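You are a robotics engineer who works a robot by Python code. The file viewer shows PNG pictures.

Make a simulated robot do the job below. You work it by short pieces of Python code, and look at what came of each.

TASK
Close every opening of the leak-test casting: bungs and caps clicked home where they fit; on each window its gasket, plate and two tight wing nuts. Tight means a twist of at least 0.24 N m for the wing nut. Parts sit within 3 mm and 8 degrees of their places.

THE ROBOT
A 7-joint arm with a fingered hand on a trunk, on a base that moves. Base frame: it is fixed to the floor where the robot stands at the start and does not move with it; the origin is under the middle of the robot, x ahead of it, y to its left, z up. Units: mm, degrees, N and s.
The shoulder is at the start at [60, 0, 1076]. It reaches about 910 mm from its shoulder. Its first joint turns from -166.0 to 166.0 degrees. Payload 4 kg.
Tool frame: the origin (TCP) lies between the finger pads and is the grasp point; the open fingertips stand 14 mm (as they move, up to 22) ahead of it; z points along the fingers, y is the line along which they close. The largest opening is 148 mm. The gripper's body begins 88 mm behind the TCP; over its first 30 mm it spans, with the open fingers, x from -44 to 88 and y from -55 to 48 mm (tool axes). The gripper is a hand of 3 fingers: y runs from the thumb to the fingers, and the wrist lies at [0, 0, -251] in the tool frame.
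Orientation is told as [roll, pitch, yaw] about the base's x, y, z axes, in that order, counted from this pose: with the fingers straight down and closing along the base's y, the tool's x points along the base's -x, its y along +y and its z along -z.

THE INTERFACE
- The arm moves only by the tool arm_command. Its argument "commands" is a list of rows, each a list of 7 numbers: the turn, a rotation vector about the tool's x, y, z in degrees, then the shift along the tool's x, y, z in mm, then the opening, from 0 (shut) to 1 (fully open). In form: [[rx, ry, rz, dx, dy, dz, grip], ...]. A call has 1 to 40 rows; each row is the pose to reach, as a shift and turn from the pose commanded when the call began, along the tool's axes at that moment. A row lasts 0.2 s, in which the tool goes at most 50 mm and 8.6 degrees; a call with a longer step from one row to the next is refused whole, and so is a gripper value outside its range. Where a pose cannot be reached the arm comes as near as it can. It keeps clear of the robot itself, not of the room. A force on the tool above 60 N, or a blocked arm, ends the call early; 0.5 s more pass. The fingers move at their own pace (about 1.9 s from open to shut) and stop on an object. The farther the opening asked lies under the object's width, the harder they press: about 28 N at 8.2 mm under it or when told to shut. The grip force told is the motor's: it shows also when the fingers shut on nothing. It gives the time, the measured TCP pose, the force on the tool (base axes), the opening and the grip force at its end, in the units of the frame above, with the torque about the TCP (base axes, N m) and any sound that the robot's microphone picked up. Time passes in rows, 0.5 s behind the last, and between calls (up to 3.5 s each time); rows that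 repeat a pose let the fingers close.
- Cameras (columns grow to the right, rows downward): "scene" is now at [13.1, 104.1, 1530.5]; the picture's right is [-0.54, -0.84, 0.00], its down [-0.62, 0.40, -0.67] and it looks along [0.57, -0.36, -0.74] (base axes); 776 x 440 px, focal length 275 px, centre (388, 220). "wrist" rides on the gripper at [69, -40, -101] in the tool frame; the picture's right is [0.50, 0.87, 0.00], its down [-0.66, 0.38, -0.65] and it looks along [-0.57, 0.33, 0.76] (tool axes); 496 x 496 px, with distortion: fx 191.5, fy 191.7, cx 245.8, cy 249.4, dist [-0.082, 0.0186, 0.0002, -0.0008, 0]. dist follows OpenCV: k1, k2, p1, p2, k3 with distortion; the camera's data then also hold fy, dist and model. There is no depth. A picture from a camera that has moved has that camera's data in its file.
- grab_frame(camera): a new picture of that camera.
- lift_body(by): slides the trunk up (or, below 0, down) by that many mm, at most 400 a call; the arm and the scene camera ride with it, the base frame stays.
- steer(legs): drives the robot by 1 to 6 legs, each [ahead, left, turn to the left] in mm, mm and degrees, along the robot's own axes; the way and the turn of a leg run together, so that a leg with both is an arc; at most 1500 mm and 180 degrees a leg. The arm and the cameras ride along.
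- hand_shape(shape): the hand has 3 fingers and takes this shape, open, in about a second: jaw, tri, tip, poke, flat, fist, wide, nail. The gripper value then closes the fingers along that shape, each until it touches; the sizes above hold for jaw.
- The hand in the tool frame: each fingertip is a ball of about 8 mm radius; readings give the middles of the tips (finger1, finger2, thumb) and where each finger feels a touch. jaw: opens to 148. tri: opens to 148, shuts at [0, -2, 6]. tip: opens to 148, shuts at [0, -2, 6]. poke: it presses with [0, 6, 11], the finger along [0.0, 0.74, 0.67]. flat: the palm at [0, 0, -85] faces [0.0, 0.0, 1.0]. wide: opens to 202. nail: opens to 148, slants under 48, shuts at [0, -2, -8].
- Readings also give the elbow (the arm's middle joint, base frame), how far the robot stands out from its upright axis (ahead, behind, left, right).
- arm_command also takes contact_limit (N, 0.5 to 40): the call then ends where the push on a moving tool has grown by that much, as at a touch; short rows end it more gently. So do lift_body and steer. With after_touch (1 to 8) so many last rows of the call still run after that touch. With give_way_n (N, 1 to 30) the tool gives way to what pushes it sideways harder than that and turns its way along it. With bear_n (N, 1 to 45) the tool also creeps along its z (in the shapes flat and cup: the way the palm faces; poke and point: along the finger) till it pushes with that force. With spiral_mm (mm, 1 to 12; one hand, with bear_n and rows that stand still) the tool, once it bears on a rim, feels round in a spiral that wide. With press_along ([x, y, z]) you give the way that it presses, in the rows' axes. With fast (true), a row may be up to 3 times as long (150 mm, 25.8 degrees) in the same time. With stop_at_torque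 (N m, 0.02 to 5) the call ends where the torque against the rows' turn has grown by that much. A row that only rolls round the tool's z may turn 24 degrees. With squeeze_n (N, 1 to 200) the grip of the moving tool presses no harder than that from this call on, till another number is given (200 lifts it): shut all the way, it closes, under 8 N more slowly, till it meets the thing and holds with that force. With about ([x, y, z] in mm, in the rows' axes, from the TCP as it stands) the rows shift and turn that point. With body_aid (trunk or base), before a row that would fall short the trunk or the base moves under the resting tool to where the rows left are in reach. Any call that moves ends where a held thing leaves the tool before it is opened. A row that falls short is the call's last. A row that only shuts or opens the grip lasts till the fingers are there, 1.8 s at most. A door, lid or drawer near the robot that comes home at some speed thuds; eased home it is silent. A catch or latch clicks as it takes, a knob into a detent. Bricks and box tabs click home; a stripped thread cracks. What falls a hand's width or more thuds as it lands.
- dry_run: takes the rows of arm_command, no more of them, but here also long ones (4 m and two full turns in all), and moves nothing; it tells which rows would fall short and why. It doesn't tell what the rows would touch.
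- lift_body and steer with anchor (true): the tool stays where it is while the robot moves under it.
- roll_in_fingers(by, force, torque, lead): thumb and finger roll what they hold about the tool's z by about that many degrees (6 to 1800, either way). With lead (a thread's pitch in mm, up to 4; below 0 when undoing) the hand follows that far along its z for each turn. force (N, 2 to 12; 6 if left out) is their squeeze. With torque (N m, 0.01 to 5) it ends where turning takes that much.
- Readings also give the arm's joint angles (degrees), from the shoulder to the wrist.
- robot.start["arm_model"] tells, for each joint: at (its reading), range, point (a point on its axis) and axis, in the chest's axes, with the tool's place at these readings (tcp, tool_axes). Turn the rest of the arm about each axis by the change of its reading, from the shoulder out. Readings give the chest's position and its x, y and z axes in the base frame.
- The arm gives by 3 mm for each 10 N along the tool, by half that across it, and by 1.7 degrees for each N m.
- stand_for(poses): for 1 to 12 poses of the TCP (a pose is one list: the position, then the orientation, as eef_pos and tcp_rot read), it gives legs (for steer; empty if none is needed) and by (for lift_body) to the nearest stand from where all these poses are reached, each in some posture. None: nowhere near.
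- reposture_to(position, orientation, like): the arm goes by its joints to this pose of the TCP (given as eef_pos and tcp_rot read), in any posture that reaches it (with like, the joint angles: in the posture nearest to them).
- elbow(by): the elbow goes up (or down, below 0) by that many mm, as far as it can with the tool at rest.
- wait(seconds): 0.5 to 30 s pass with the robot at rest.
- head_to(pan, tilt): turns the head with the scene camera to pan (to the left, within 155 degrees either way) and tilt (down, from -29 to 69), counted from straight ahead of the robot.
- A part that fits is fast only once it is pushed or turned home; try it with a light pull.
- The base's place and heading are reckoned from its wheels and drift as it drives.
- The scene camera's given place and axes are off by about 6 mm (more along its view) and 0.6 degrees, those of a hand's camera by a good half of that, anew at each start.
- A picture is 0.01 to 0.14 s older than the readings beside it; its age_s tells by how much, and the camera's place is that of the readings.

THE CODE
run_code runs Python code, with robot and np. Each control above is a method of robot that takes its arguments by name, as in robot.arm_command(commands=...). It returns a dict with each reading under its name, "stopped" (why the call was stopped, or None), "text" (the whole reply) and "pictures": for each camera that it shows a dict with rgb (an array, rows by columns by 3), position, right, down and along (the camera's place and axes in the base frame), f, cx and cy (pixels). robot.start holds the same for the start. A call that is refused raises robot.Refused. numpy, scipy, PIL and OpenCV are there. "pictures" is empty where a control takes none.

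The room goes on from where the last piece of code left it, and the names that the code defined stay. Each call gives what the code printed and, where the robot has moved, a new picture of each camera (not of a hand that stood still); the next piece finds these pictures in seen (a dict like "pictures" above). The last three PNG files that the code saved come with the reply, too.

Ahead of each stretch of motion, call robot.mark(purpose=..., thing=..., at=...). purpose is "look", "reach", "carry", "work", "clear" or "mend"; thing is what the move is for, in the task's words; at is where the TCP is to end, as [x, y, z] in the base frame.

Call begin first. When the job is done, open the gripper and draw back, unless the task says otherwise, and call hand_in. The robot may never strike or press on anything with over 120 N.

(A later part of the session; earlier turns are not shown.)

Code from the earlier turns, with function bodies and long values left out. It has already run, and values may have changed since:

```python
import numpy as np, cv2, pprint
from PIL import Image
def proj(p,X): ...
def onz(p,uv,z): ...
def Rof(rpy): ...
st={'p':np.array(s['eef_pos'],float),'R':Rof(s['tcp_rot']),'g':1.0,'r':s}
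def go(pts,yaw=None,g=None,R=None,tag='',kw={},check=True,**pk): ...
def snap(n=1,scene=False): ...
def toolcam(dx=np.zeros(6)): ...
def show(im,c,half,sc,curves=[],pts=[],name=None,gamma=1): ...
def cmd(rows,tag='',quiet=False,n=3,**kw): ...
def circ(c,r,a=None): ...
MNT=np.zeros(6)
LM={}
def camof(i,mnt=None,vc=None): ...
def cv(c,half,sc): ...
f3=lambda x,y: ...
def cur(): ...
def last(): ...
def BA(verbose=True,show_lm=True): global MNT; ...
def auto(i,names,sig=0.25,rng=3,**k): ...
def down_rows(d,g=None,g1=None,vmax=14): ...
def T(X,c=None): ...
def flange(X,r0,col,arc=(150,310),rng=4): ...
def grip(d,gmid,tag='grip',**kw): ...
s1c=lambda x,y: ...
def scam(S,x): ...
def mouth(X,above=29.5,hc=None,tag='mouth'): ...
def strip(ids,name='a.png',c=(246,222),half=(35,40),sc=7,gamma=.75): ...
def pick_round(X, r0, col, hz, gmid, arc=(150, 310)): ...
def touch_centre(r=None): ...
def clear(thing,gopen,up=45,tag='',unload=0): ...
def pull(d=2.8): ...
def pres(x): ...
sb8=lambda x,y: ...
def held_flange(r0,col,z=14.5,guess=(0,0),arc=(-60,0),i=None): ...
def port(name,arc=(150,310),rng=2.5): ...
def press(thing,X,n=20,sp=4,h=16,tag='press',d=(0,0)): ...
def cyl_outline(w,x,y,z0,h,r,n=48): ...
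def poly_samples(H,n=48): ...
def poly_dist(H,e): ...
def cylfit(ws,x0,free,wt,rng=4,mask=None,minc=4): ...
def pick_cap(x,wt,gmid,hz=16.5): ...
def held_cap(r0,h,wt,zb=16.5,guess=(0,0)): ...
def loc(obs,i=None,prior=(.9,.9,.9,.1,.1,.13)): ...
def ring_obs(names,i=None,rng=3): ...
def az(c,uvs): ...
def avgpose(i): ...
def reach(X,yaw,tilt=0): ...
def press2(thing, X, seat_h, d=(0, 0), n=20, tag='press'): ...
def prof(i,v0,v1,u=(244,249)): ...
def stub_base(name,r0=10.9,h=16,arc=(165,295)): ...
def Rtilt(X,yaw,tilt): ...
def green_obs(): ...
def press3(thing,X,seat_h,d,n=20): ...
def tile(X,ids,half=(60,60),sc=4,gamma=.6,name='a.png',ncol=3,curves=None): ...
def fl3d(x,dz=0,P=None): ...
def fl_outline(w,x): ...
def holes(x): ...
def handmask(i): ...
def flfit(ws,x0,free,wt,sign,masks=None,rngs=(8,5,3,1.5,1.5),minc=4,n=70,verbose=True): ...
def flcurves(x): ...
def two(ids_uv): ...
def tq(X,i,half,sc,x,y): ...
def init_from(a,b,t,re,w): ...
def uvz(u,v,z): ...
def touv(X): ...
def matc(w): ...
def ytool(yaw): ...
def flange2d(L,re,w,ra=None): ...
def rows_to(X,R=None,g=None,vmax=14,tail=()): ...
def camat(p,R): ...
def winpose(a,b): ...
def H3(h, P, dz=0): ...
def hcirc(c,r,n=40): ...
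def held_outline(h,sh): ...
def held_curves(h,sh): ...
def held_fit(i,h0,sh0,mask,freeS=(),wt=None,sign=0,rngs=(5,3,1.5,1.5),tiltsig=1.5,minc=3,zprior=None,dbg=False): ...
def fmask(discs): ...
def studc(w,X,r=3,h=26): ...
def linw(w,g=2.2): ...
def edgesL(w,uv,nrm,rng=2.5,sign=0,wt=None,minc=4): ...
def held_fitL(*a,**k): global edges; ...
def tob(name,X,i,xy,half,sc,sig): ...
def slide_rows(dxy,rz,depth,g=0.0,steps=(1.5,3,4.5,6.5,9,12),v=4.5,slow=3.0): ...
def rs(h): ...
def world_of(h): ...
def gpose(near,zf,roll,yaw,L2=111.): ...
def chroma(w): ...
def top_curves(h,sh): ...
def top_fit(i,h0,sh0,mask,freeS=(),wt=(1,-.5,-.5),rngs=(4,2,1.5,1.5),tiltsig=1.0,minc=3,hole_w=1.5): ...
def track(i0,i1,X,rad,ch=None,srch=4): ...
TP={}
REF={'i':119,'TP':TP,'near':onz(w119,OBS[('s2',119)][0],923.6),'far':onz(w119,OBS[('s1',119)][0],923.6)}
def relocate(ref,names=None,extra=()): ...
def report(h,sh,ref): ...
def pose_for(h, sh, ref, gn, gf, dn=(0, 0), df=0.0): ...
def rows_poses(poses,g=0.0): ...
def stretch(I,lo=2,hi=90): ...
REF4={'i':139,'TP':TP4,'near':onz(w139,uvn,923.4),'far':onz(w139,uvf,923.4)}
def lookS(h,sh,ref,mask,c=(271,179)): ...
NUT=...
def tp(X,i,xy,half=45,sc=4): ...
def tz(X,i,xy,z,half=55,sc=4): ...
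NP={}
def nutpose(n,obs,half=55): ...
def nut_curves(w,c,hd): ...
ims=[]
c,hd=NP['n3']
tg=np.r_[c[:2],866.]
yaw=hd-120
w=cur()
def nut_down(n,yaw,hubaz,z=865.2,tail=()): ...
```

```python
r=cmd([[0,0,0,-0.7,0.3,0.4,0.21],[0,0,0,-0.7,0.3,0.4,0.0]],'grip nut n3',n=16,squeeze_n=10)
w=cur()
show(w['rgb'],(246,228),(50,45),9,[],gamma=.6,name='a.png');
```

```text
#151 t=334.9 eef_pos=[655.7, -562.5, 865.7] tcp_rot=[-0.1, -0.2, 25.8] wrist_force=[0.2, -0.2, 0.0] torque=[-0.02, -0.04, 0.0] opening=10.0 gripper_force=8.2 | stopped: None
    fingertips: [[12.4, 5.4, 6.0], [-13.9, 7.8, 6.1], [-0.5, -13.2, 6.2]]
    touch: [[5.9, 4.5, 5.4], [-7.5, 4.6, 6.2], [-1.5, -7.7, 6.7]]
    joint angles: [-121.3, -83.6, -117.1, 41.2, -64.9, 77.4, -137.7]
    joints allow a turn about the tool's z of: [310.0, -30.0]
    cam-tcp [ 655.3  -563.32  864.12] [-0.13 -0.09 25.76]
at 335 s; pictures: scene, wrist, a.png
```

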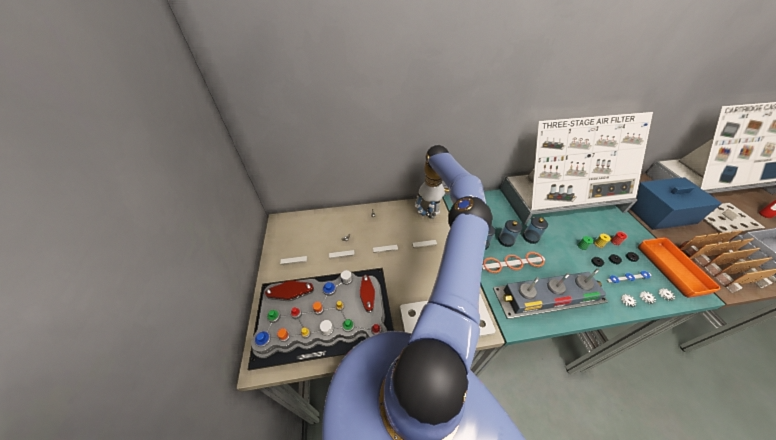

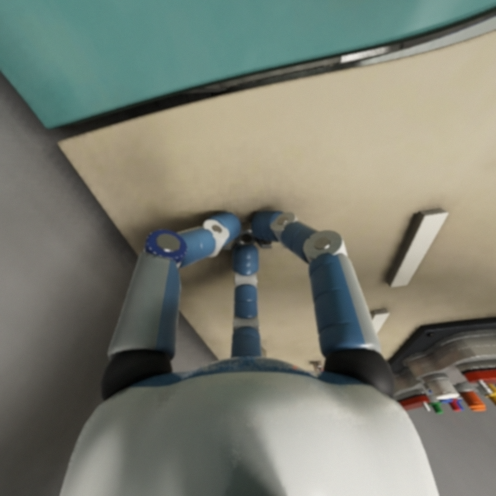

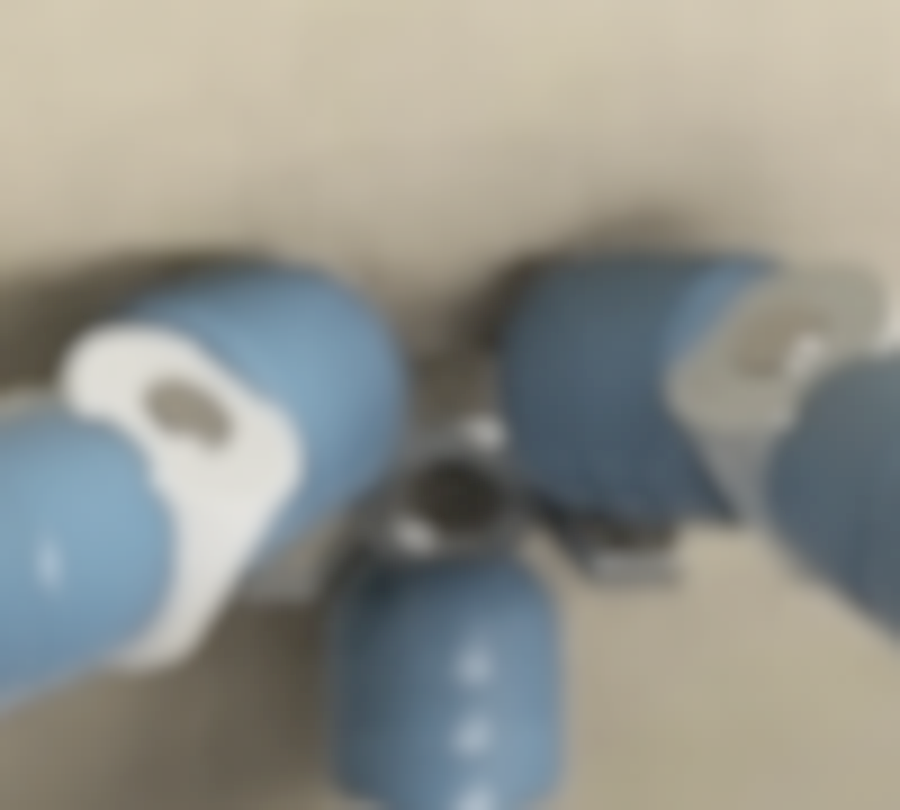

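```python
cur()
S3=REF4['far'].copy();S4=REF4['near'].copy();S2=REF['near'].copy();S1=REF['far'].copy()
yaw=110;Rt=Rof([0,0,yaw]);p=np.r_[S3[:2],960.]-Rt@np.array([-1.2,0.5,0])
robot.mark(purpose='carry',thing='wing nut',at=[float(p[0]),float(p[1]),930.])
r=go([st['p']+[-3,3,95],p+[6,-14,8],p],R=Rt,tag='carry nut n3',kw=dict(n=20),vmax=30,blend=55,rot_span=(.15,.95))
w=cur()
show(w['rgb'],(246,215),(50,55),8,studc(w,S3,2.9,16.5)+studc(w,S3-[0,0,1],4,15.5),gamma=.6,name='a.png');
```

```text
#152 t=339.0 eef_pos=[503.5, -206.0, 956.7] tcp_rot=[-0.1, 0.0, 110.4] wrist_force=[-0.4, 0.3, 0.8] torque=[0.01, 0.0, 0.02] opening=8.0 gripper_force=10.1 | stopped: None
    fingertips: [[12.0, 6.6, 5.9], [-11.8, 7.5, 6.4], [0.8, -11.2, 5.9]]
    touch: [[6.5, 5.2, 6.0], [-7.7, 5.7, 6.2], [0.4, -5.7, 6.1]]
    joint angles: [-105.3, -59.2, -95.0, 130.1, -68.1, 67.2, -151.0]
    joints allow a turn about the tool's z of: [360.0, -20.0]
    cam-tcp [ 503.6  -203.34  958.97] [ -0.21  -0.01 110.5 ]
at 339 s; pictures: scene, wrist, a.png
```

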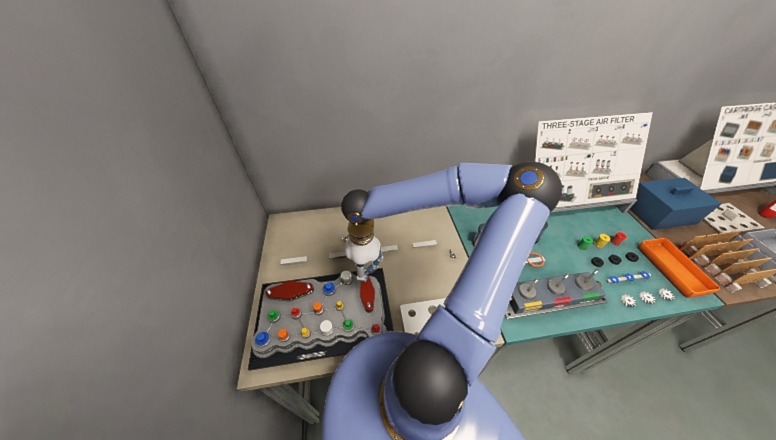

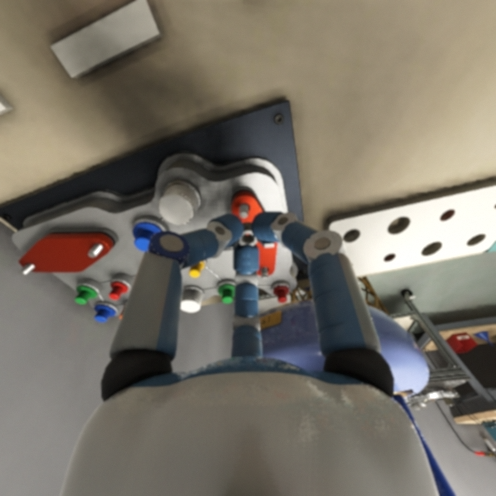

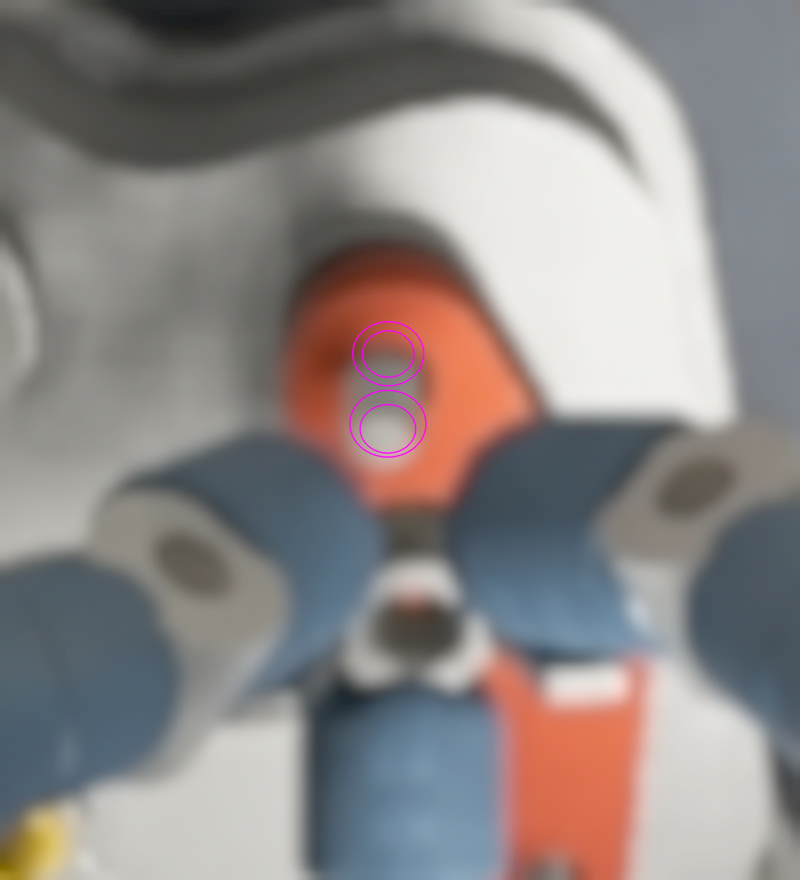

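```python
tc=toolcam(MNT)
MK={'s1':(S1,2.9),'s2':(S2,2.9),'s3':(S3,2.9),'s4':(S4,2.9),'d':(np.r_[LM['d'][:2],917.8],14.),'H':(np.r_[LM['H'][:2],916.4],9.3),'b':(np.r_[LM['b'][:2],914.8],14.),'C':(np.r_[LM['C'][:2],914.9],6.8),'D':(np.r_[LM['D'][:2],915.3],6.3),
    'c':(np.r_[LM['c'][:2],922.1],10.5),'a':(np.r_[LM['a'][:2],917.1],10.5),'E':(np.r_[LM['E'][:2],918],6.8),'F':(np.r_[LM['F'][:2],920.7],6.3),'A':(np.r_[LM['A'][:2],913],9.3),'G':(np.r_[LM['G'][:2],913.4],5.8),'B':(np.r_[LM['B'][:2],919.3],5.8)}
def marks_tile(names,name='b.png',half=20,sc=7,ncol=5):
    w=cur();ims=[];cs={}
    for n in names:
        X,r_=MK[n];c=np.round(proj(w,X)[0]);cs[n]=cv(c,half,sc);I=show(w['rgb'],c,half,sc,[proj(w,circ(X,r_))],pts=[proj(w,X)],gamma=.7).copy();cv2.putText(I,n,(4,18),0,.7,(0,255,255),2);ims.append(I)
    while len(ims)%ncol: ims.append(ims[0]*0)
    Image.fromarray(np.vstack([np.hstack(ims[k:k+ncol]) for k in range(0,len(ims),ncol)])).save(name);return cs
cs=marks_tile(['s3','s2','s1','d','b','C','D','E','F','A'])
def hub_curves(x,y,z,hgt=9.8):
    return [proj(tc,circ([x,y,z],7.8)),proj(tc,circ([x,y,z],4.7)),proj(tc,circ([x,y,z+hgt],7.8))]
b=onz(tc,np.array([247.4,237.7]),4.3);print(b)
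snap(30);w=cur()
A=show(w['rgb'],(247,233),(24,22),16,[],gamma=.6);B=show(w['rgb'],(247,233),(24,22),16,hub_curves(*b),gamma=.6)
Image.fromarray(np.hstack([A,B])).save('a.png')
```

```text
[-0.73  1.5   4.3 ]
at 339 s; pictures: b.png, a.png
```

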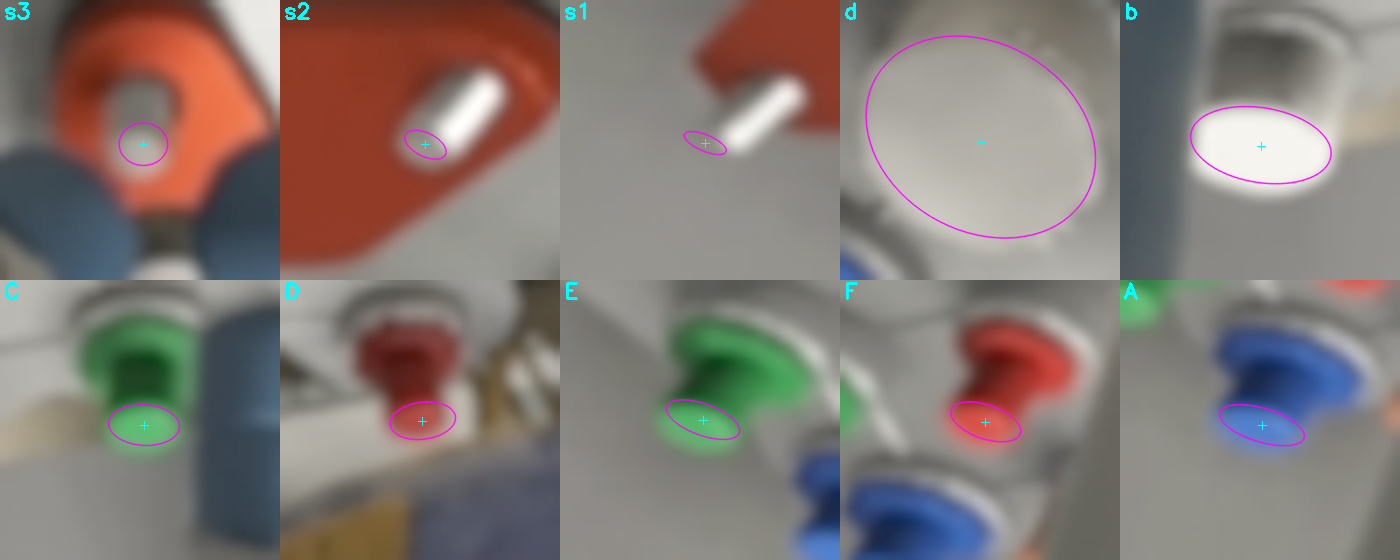

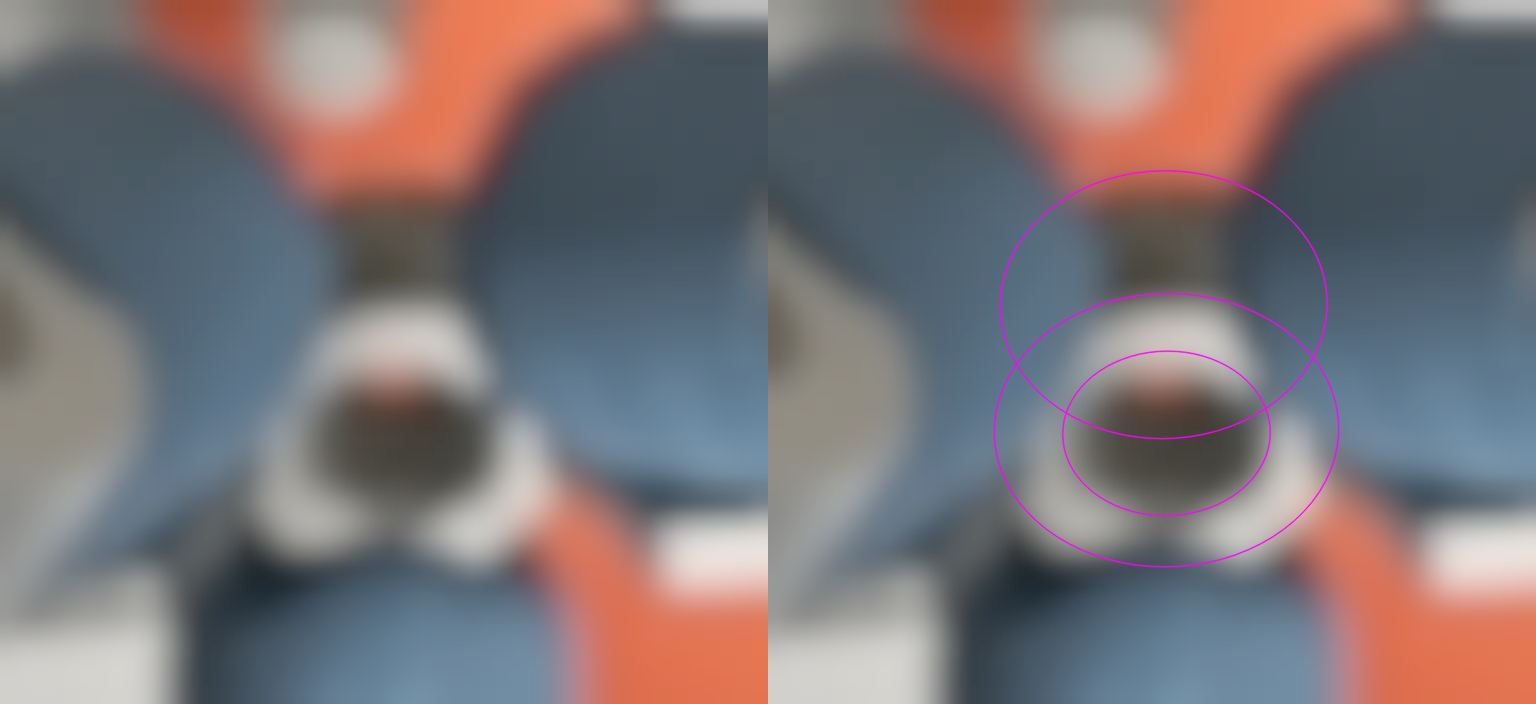

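```python
seenxy={'s3':((139,156),.3),'s2':((142,149),.5),'b':((140,150),.5),'C':((143,151),.5),'D':((135,141),.8),'E':((140,148),.6),'F':((142,148),.6),'A':((138,150),.6),'d':((142,141),1.)}
loc([(MK[n][0],cs[n](*xy),sg) for n,(xy,sg) in seenxy.items()],prior=(1.2,1.2,1.2,.15,.15,.15))
w=cur();s_obs=onz(w,cs['s3'](139,156),S3[2]);print(s_obs-S3,T(s_obs))
NB=np.array([-0.9,1.65,14.2])   # underside centre of the held nut, tool frame
i_ref=last();S3n=s_obs.copy()
REFN={'i':i_ref,'TP':{n:(onz(w,cs[n](*seenxy[n][0]),MK[n][0][2]),rad) for n,rad in(('d',17),('b',16),('C',9),('E',9),('F',8.5),('A',11),('s2',6))}}
Rt=Rof([0,0,110.4]);p=S3n+[0,0,1.8]-Rt@NB
rows=rows_to(p,Rt,vmax=6);print(np.round(rows,2))
r=cmd(rows,'nut n3 down',n=24,contact_limit=3.0)
relocate(REFN);w=cur();print('stud - nut',T(S3n)-NB)
A=show(w['rgb'],(247,225),(30,30),12,[],gamma=.6);B=show(w['rgb'],(247,225),(30,30),12,studc(w,S3n-[0,0,1],4,13),gamma=.6)
Image.fromarray(np.hstack([A,B])).save('a.png')
```

```text
loc [ 0.57 -0.98 -0.51 -0.04  0.03  0.06] res [ 0.2 -1.   0.2  0.8 -0.5  0.4 -0.6 -0.2  0.7  0.9  0.1 -0.8  0.2 -0.2  0.3 -0.1 -0.5  1.5]
[-0.18  0.22  0.  ] [-1.1  -1.68 33.92]
[[-0.04 -0.01 -0.06 -0.06 -1.08  5.31  0.  ]
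 [-0.07 -0.01 -0.12 -0.13 -2.15  9.75  0.  ]
 [-0.11 -0.02 -0.18 -0.19 -3.23 13.34  0.  ]
 [-0.11 -0.02 -0.18 -0.2  -3.37 16.06  0.  ]
 [-0.11 -0.02 -0.18 -0.2  -3.37 17.93  0.  ]]
#153 t=340.4 eef_pos=[507.7, -204.7, 941.5] tcp_rot=[-0.1, -0.1, 110.4] wrist_force=[0.1, 0.3, 0.0] torque=[0.01, 0.02, 0.03] opening=7.9 gripper_force=9.9 | stopped: None
    fingertips: [[12.0, 6.6, 5.9], [-12.3, 7.8, 6.2], [0.8, -11.2, 5.9]]
    touch: [[6.2, 4.8, 6.3], [-7.6, 6.8, 6.3], [1.2, -6.2, 5.9]]
    joint angles: [-107.1, -60.4, -98.0, 129.7, -70.6, 65.8, -150.0]
    joints allow a turn about the tool's z of: [360.0, -20.0]
    cam-tcp [ 506.65 -204.08  941.18] [ -0.15   0.02 110.47]
skip d 0.54
skip d 0.54
loc [ 0.53 -0.77 -0.42 -0.04 -0.03  0.02] res [ 0.7 -0.3  0.1 -0.2  0.1 -0.5  0.   0.1  0.   0.1 -0.5  0.2]
stud - nut [-0.98  0.17  3.31]
at 340 s; pictures: scene, wrist, a.png
```

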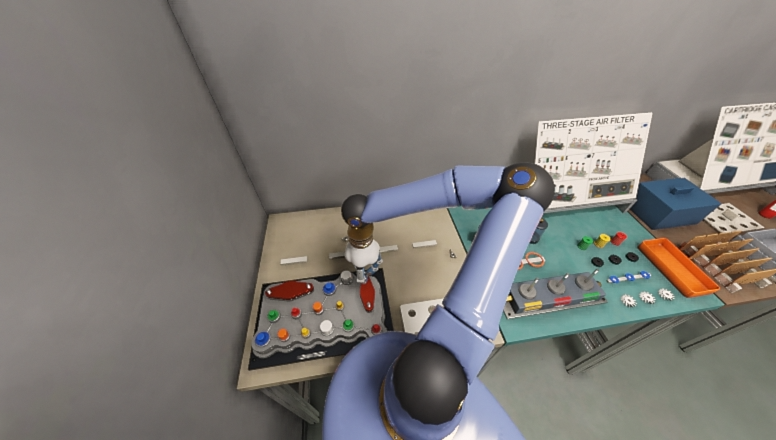

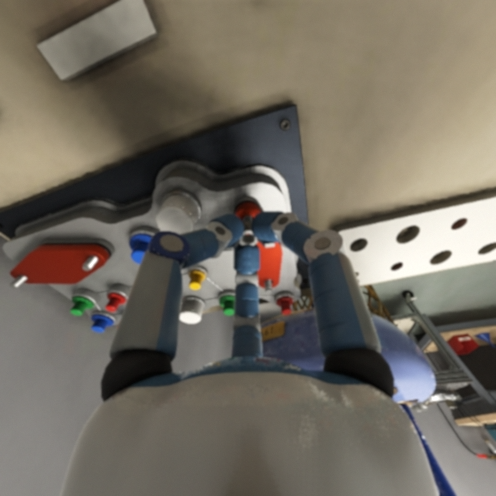

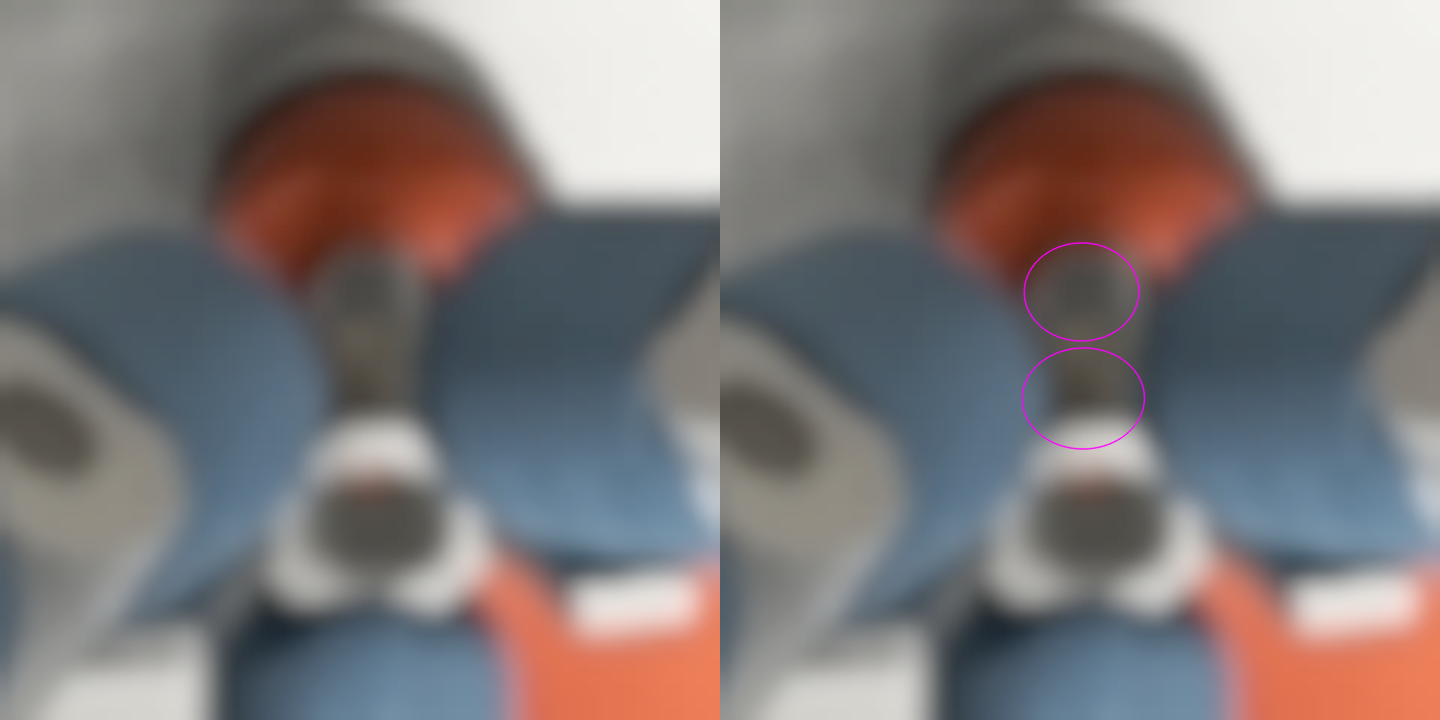

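```python
rows=[[0,0,0,-0.8,0.4,z,0.0] for z in(1.2,2.6,4,5.5,7,8.5,10,11.5,13,14.5,16)]
z0=st['p'][2]
r=cmd(rows,'nut n3 on',n=16,contact_limit=3.0)
relocate(REFN);w=cur();print('stud - nut',T(S3n)-NB,z0-st['p'][2])
A=show(w['rgb'],(247,225),(30,30),12,[],gamma=.6);B=show(w['rgb'],(247,225),(30,30),12,studc(w,S3n-[0,0,1],4,13),gamma=.6)
Image.fromarray(np.hstack([A,B])).save('a.png')
```

```text
#154 t=342.6 eef_pos=[507.0, -204.3, 932.2] tcp_rot=[-0.1, -0.1, 110.4] wrist_force=[-1.8, 1.2, 0.6] torque=[-0.04, 0.03, -0.03] opening=7.2 gripper_force=10.5 | stopped: stopped in row 8: the force on the tool changed by as much as was asked; the commanded pose now lies on the row's line, as far along as the tool got
    fingertips: [[11.0, 6.8, 6.6], [-11.9, 8.3, 6.7], [0.1, -11.1, 6.6]]
    touch: [[7.1, 5.9, 5.8], [-7.5, 6.6, 7.7], [-0.1, -5.0, 5.7]]
    joint angles: [-108.0, -61.1, -99.7, 129.9, -72.2, 64.8, -149.2]
    joints allow a turn about the tool's z of: [350.0, -20.0]
    stopped in row 8: the force on the tool changed by as much as was asked; the commanded pose now lies on the row's line, as far along as the tool got
    cam-tcp [ 508.44 -203.11  930.92] [ -0.13  -0.   110.42]
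skip d 0.67
skip d 0.67
loc [ 0.4  -0.44 -1.24 -0.05 -0.01  0.04] res [-0.2 -0.1  0.3 -0.4  0.2 -0.7 -0.4  0.2  0.4  0.5 -0.1  0. ]
stud - nut [-0.18  0.88 -7.29] 10.60388187633339
at 343 s; pictures: scene, wrist, a.png
```

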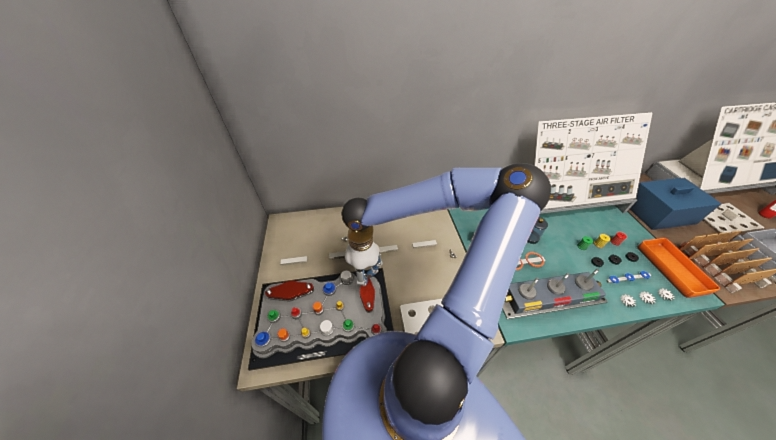

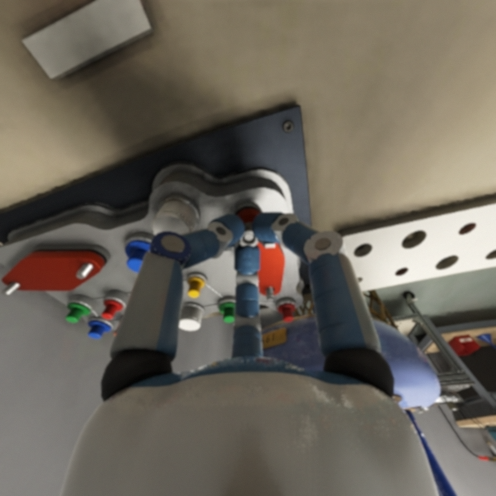

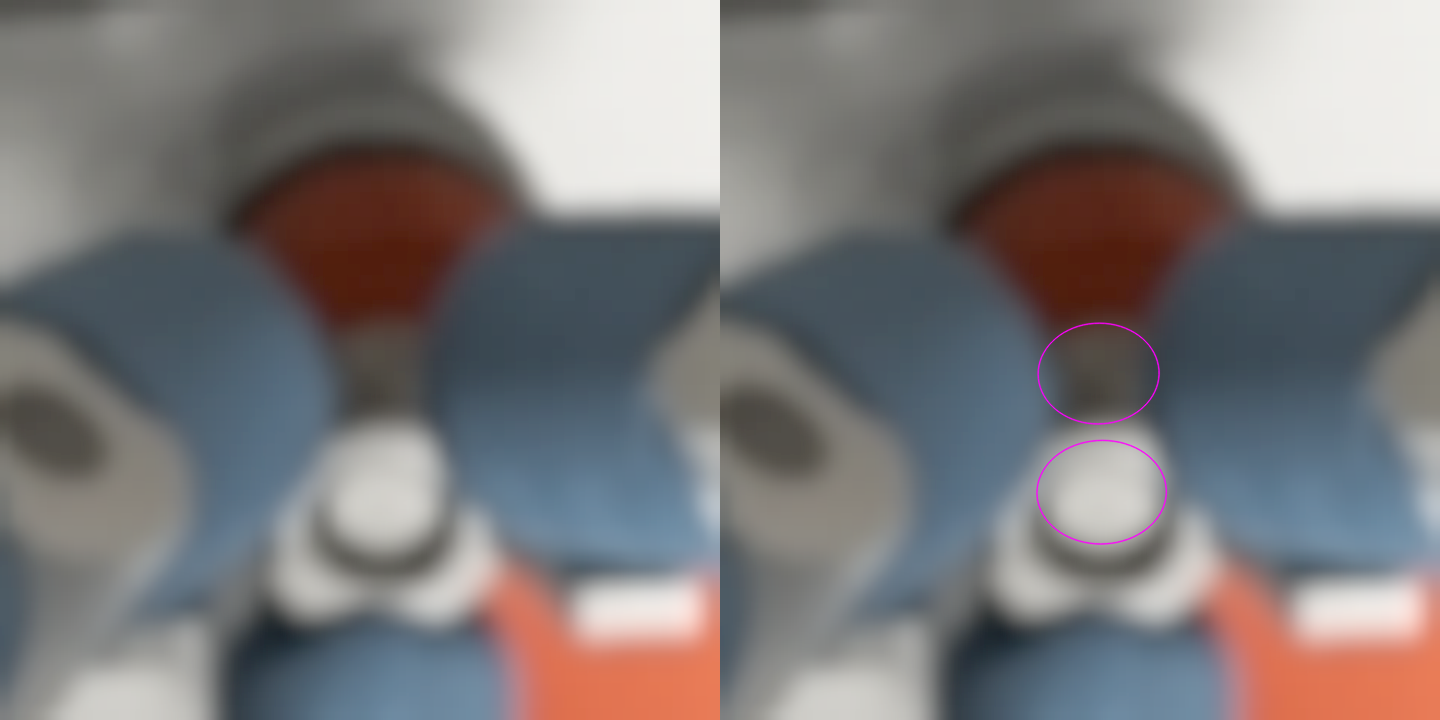

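```python
def turn_rows(ang,g,step=22,dz=0.,dxy=(0,0)):
    n=int(np.ceil(abs(ang)/step))+1;t=np.arange(1,n+1)/n;a=1.0/n
    f=np.where(t<a*1.01,t/2/(1-a),np.where(t>1-a/2,1,(t-a/2)/(1-a)));f=np.minimum(f,1)
    return [[0.,0.,float(ang*k),float(dxy[0]),float(dxy[1]),float(dz*k),float(g)] for k in f]
cur();ab=T(S3n);print(ab)
robot.mark(purpose='work',thing='wing nut',at=[float(x) for x in st['p']-[0,0,5]])
rows=turn_rows(300,0.0);print([round(q[2]) for q in rows])
print(robot.dry_run(commands=rows)['text'][:300])
try:
    r=cmd(rows,'turn n3 1',n=12,about=[float(ab[0])-.1,float(ab[1])-.1,0.],bear_n=3,stop_at_torque=0.2)
    print(r['text'][:400])
except robot.Refused as e: print('refused',e)
w=cur();print(st['p'])
show(w['rgb'],(247,225),(40,40),10,[],gamma=.6,name='a.png');
```

```text
[-1.08  2.53  6.91]
[11, 32, 54, 75, 96, 118, 139, 161, 182, 204, 225, 246, 268, 289, 300]
every row is in reach
fingertips at the last pose, as now bent (base frame): [[518.0, -213.0, 926.0], [495.0, -210.0, 925.0], [510.0, -195.0, 926.0]]
#155 t=346.0 eef_pos=[507.7, -202.8, 930.5] tcp_rot=[0.0, 0.0, 170.1] wrist_force=[0.6, -0.9, 3.2] torque=[-0.02, 0.04, 0.04] opening=8.5 gripper_force=9.9 | stopped: None
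    fingertips: [[8.9, 7.0, 5.3], [-14.0, 6.9, 5.9], [-0.4, -10.7, 5.7]]
    touch: [[5.2, 6.5, 5.0], [-8.7, 5.3, 6.0], [-1.0, -6.1, 5.7]]
    joint angles: [-140.9, -25.9, -146.8, 130.0, -27.8, 30.8, 115.4]
    joints allow a turn about the tool's z of: [50.0, -320.0]
    cam-tcp [ 508.57 -203.37  929.76] [ -0.02   0.02 170.06]
t: 346.0
eef_pos: [507.7, -202.8, 930.5]
tcp_rot: [0.0, 0.0, 170.1]
wrist_force: [0.6, -0.9, 3.2]
torque: [-0.02, 0.04, 0.04]
opening: 8.5
gripper_force: 9.9
shape: jaw
fingertips: [[8.9, 7.0, 5.3], [-14.0, 6.9, 5.9], [-0.4, -10.7, 5.7]]
touch: [[5.2, 6.5, 5.0], [-8.7, 5.3, 6.0], [-1.0, -6.1, 5.7]]
joint angles: [-140.9, -25.9, -146.8, 130.0, -27.8, 30.8, 115.4]
elbow: [318.1, -240.7, 1441.4]
join
[ 509.17 -205.64  930.13]
at 346 s; pictures: scene, wrist, a.png
```

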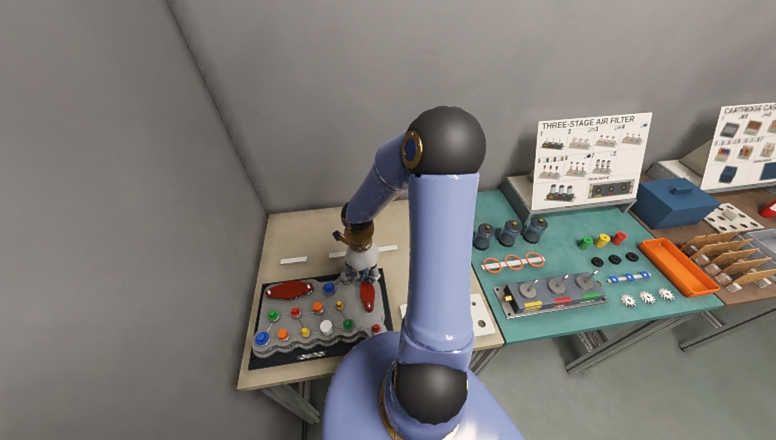

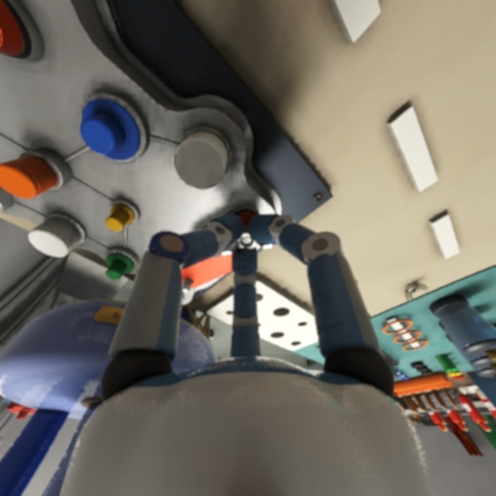

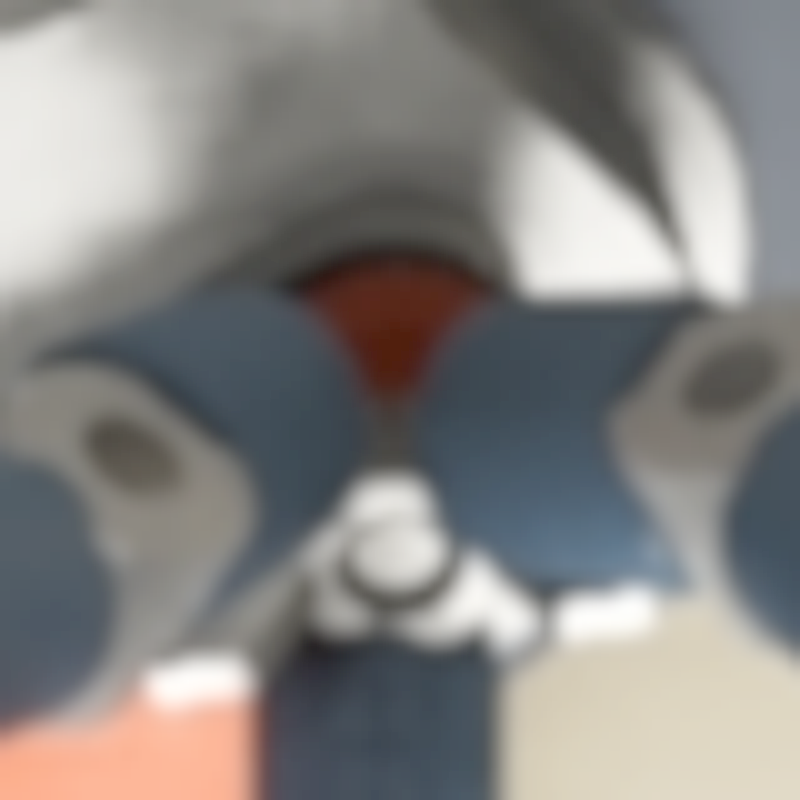

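```python
cur();tc=toolcam(MNT)
so=onz(tc,cv((247,225),(40,40),10)(399,560),st['p'][2]-923.4);print('stud in tool',so,T(S3n))
def regrip(back,dxy=(0,0),dz=-1.0,tag='regrip',gopen=0.30,squeeze=10,n=6):
    rows=[[0,0,0,0,0,float(dz),gopen]]+turn_rows(-back,gopen,step=23.5,dxy=dxy)
    for q in rows[1:]: q[5]=float(dz)
    rows+=[rows[-1][:6]+[0.0]]
    return cmd(rows,tag,n=n,squeeze_n=squeeze)
r=regrip(307,dxy=so[:2],tag='regrip n3 1')
w=cur();A=show(w['rgb'],(247,230),(40,35),9,[],gamma=.6)
Image.fromarray(A).save('a.png')
```

```text
stud in tool [-5.01  3.23  6.73] [-2.55  1.39  6.73]
Traceback (most recent call last):
  File "code156", line 8, in <module>
    r=regrip(307,dxy=so[:2],tag='regrip n3 1')
  File "code156", line 7, in regrip
    return cmd(rows,tag,n=n,squeeze_n=squeeze)
  File "code9", line 6, in cmd
    r=robot.arm_command(commands=rows,**kw);st['g']=rows[-1][6];upd(r,tag);sync(n)
Refused: row 2 steps farther than a row can; nothing moved
at 346 s; pictures: scene, wrist
```

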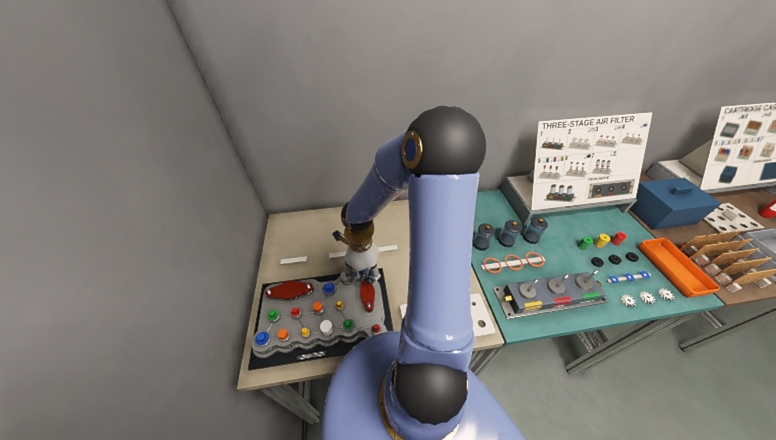

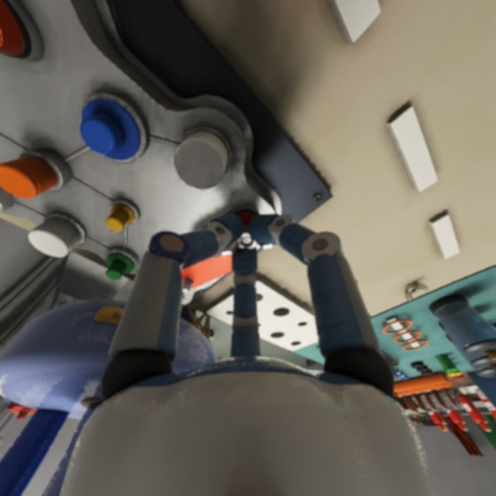

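```python
snap(24);cs=marks_tile(['s3','d','H','c','G','b','C'],half=32,sc=6,ncol=4)
w=cur()
show(w['rgb'],(247,238),(26,22),16,[],gamma=1.0,name='a.png');
```

```text
at 346 s; pictures: b.png, a.png
```

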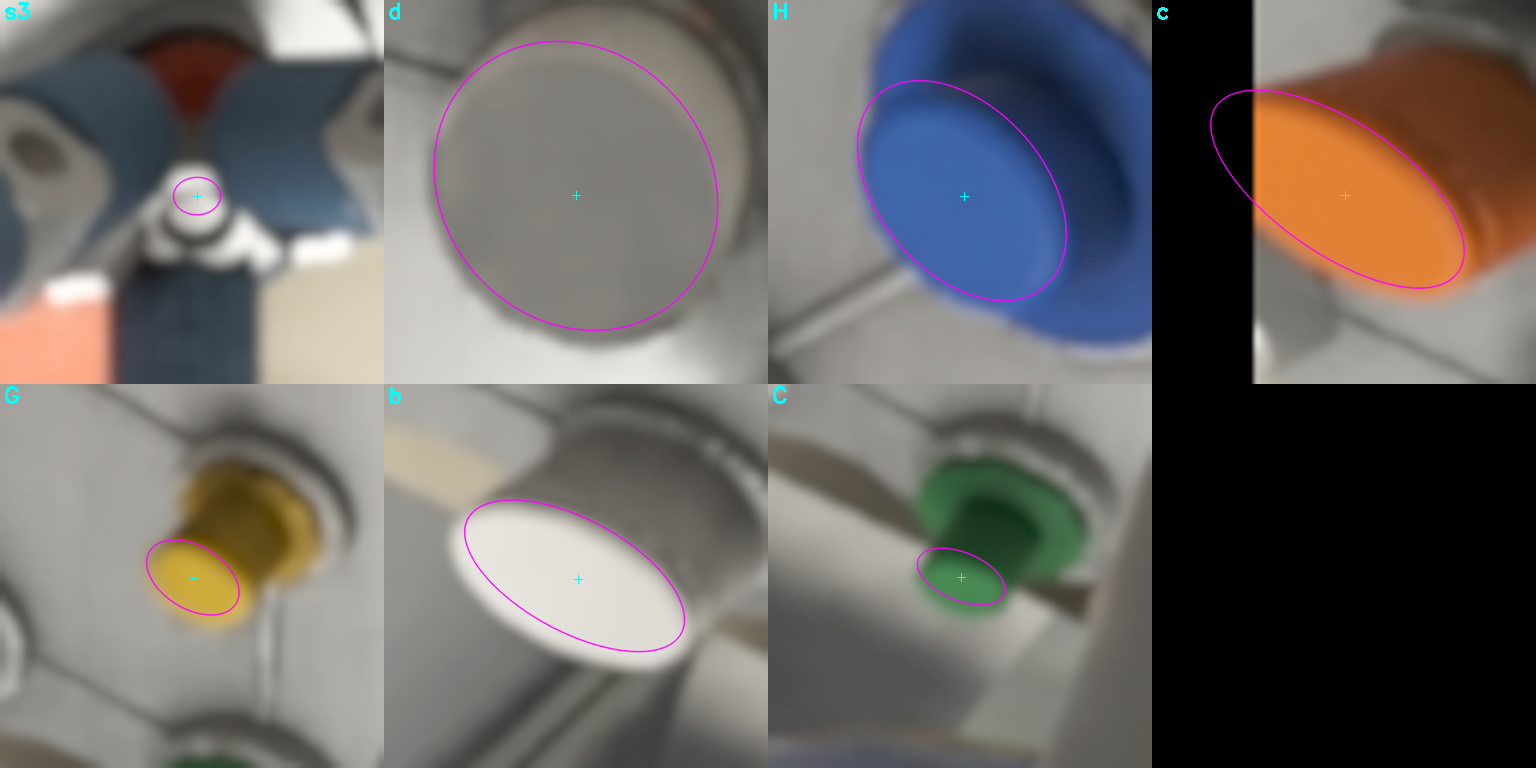

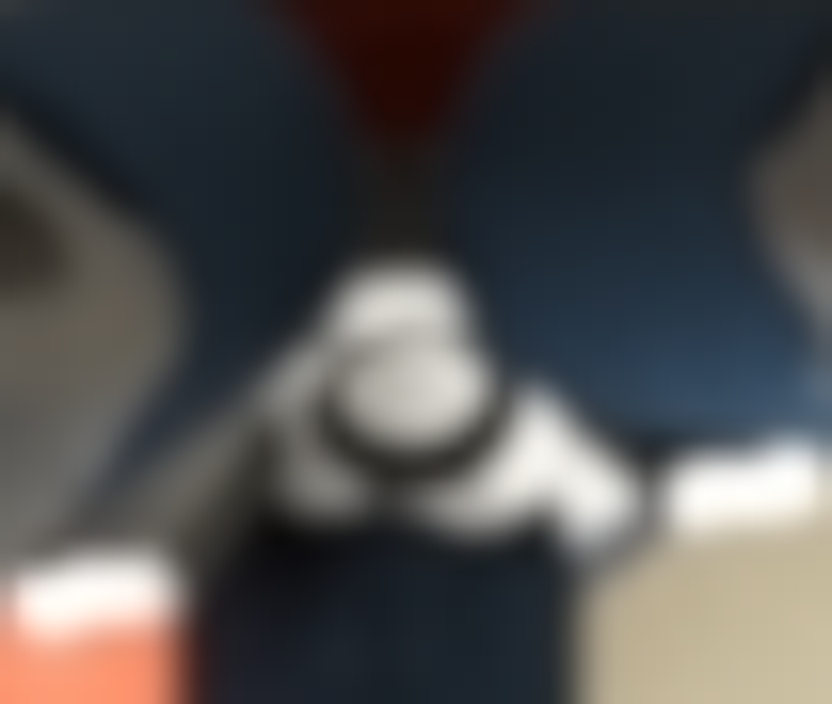

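```python
uvS=cv((247,238),(26,22),16)(412,390)
seenxy={'d':((191,205),.5),'H':((187,207),.5),'G':((196,204),.5),'b':((185,204),.5),'C':((198,202),.5)}
loc([(MK[n][0],cs[n](*xy),sg) for n,(xy,sg) in seenxy.items()]+[(S3n,uvS,.3)],prior=(1.5,1.5,2,.15,.15,.15))
print(st['p'],T(S3n),onz(tc,uvS,st['p'][2]-923.4))
```

```text
loc [ 0.44  0.42 -1.96  0.07  0.09  0.01] res [ 0.3  0.7  0.6 -0.2 -2.2  0.3  1.3  0.6 -2.4  0.3  0.2 -1.2]
[ 509.61 -205.22  928.17] [-2.91  1.89  4.77] [-3.21  2.01  4.77]
at 346 s; pictures: none, as the robot has not moved
```

```python
def roll_seq(ang,step=23.5,first=8.):
    a=abs(ang);n=int(np.ceil((a-2*first)/step));s=[first]+list(first+(a-2*first)*np.arange(1,n+1)/n)+[a];return [float(np.sign(ang)*x) for x in s]
def regrip(back,dxy=(0,0),dz=-1.0,tag='regrip',gopen=0.30,squeeze=10,n=10):
    rows=[[0,0,0,0,0,-0.8,gopen]]+[[0,0,a,float(dxy[0]),float(dxy[1]),float(dz),gopen] for a in roll_seq(-back)]
    rows+=[rows[-1][:6]+[0.0]]
    return cmd(rows,tag,n=n,squeeze_n=squeeze)
r=regrip(307,dxy=(-2.6,1.7),dz=-2.2,tag='regrip n3 1')
w=cur();print(st['p']);show(w['rgb'],(247,235),(32,26),14,[],gamma=.7,name='a.png');
```

```text
#156 t=352.5 eef_pos=[504.4, -203.5, 929.9] tcp_rot=[0.1, -0.1, 117.5] wrist_force=[0.1, -2.8, 0.0] torque=[-0.04, 0.0, 0.0] opening=13.6 gripper_force=9.6 | stopped: None
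    fingertips: [[11.3, 7.2, 6.2], [-11.2, 8.1, 6.0], [0.1, -14.3, 6.3]]
    touch: [[7.4, 4.8, 6.3], [-8.9, 3.2, 4.7], [-1.0, -8.6, 6.8]]
    joint angles: [-106.7, -68.4, -95.7, 130.6, -76.6, 72.1, -153.7]
    joints allow a turn about the tool's z of: [360.0, -20.0]
    cam-tcp [ 503.92 -204.53  928.9 ] [  0.06   0.03 117.47]
[ 505.19 -206.55  929.4 ]
at 353 s; pictures: scene, wrist, a.png
```

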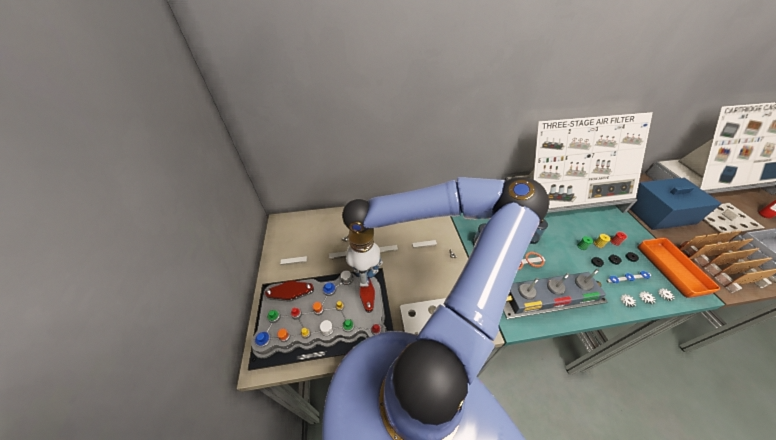

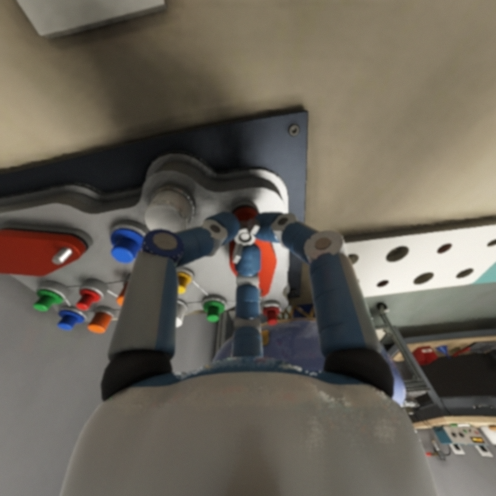

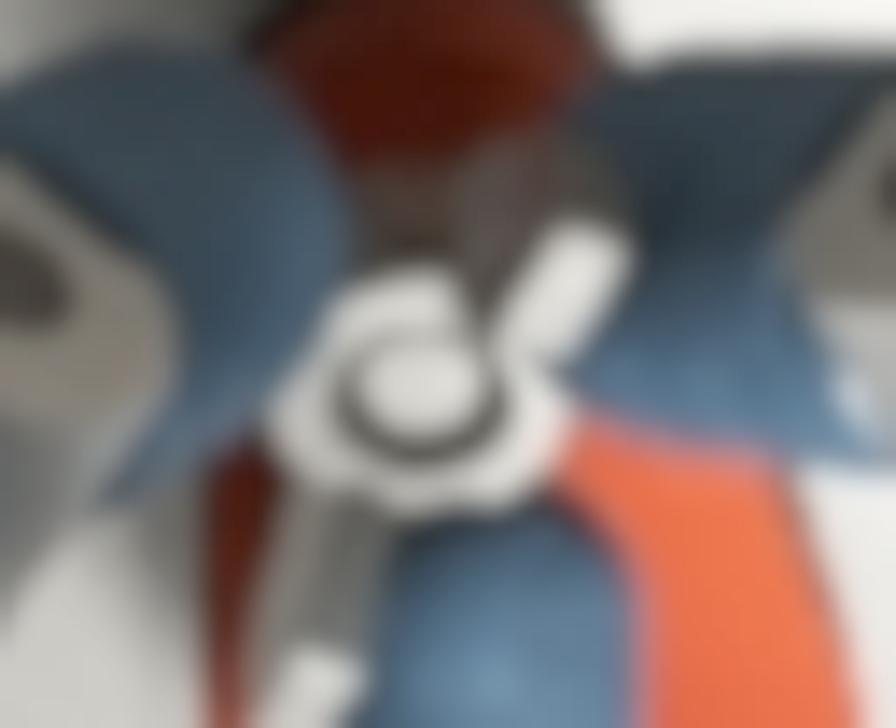

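```python
def stud_tool(uv,z): return onz(toolcam(MNT),np.array(uv,float),z)
ab=stud_tool((244.6,236.2),5.5);print(ab)
def turn(ang=300,ab=(0,0),tag='turn',tq=0.2,pitch=1.4,n=12,step=23.5,**kw):
    rows=[[0,0,a,0,0,float(pitch*a/360),0.0] for a in roll_seq(ang,step)]
    r=cmd(rows,tag,n=n,about=[float(ab[0]),float(ab[1]),0.],stop_at_torque=tq,**kw)
    if 'sound' in r: print('SOUND',r['sound'])
    w=cur();print(st['p']);show(w['rgb'],(247,235),(32,26),14,[],gamma=.7,name='a.png');return r
try: r=turn(300,ab*.7,'turn n3 2')
except robot.Refused as e: print('refused',e)
```

```text
[-1.35 -0.48  5.5 ]
#157 t=356.0 eef_pos=[506.6, -204.4, 929.3] tcp_rot=[0.3, 0.2, 177.2] wrist_force=[3.0, -3.9, 0.8] torque=[-0.05, -0.03, 0.06] opening=14.6 gripper_force=9.5 | stopped: None
    fingertips: [[10.3, 6.0, 4.9], [-11.7, 8.1, 4.8], [0.1, -13.5, 5.3]]
    touch: [[6.2, 3.6, 4.9], [-10.1, 2.7, 4.6], [-1.1, -7.8, 5.1]]
    joint angles: [-125.8, -32.2, -129.0, 130.5, -44.9, 36.4, 123.3]
    joints allow a turn about the tool's z of: [60.0, -320.0]
    cam-tcp [ 507.18 -204.72  928.87] [  0.21   0.31 177.24]
[ 507.91 -207.11  929.09]
at 356 s; pictures: scene, wrist, a.png
```

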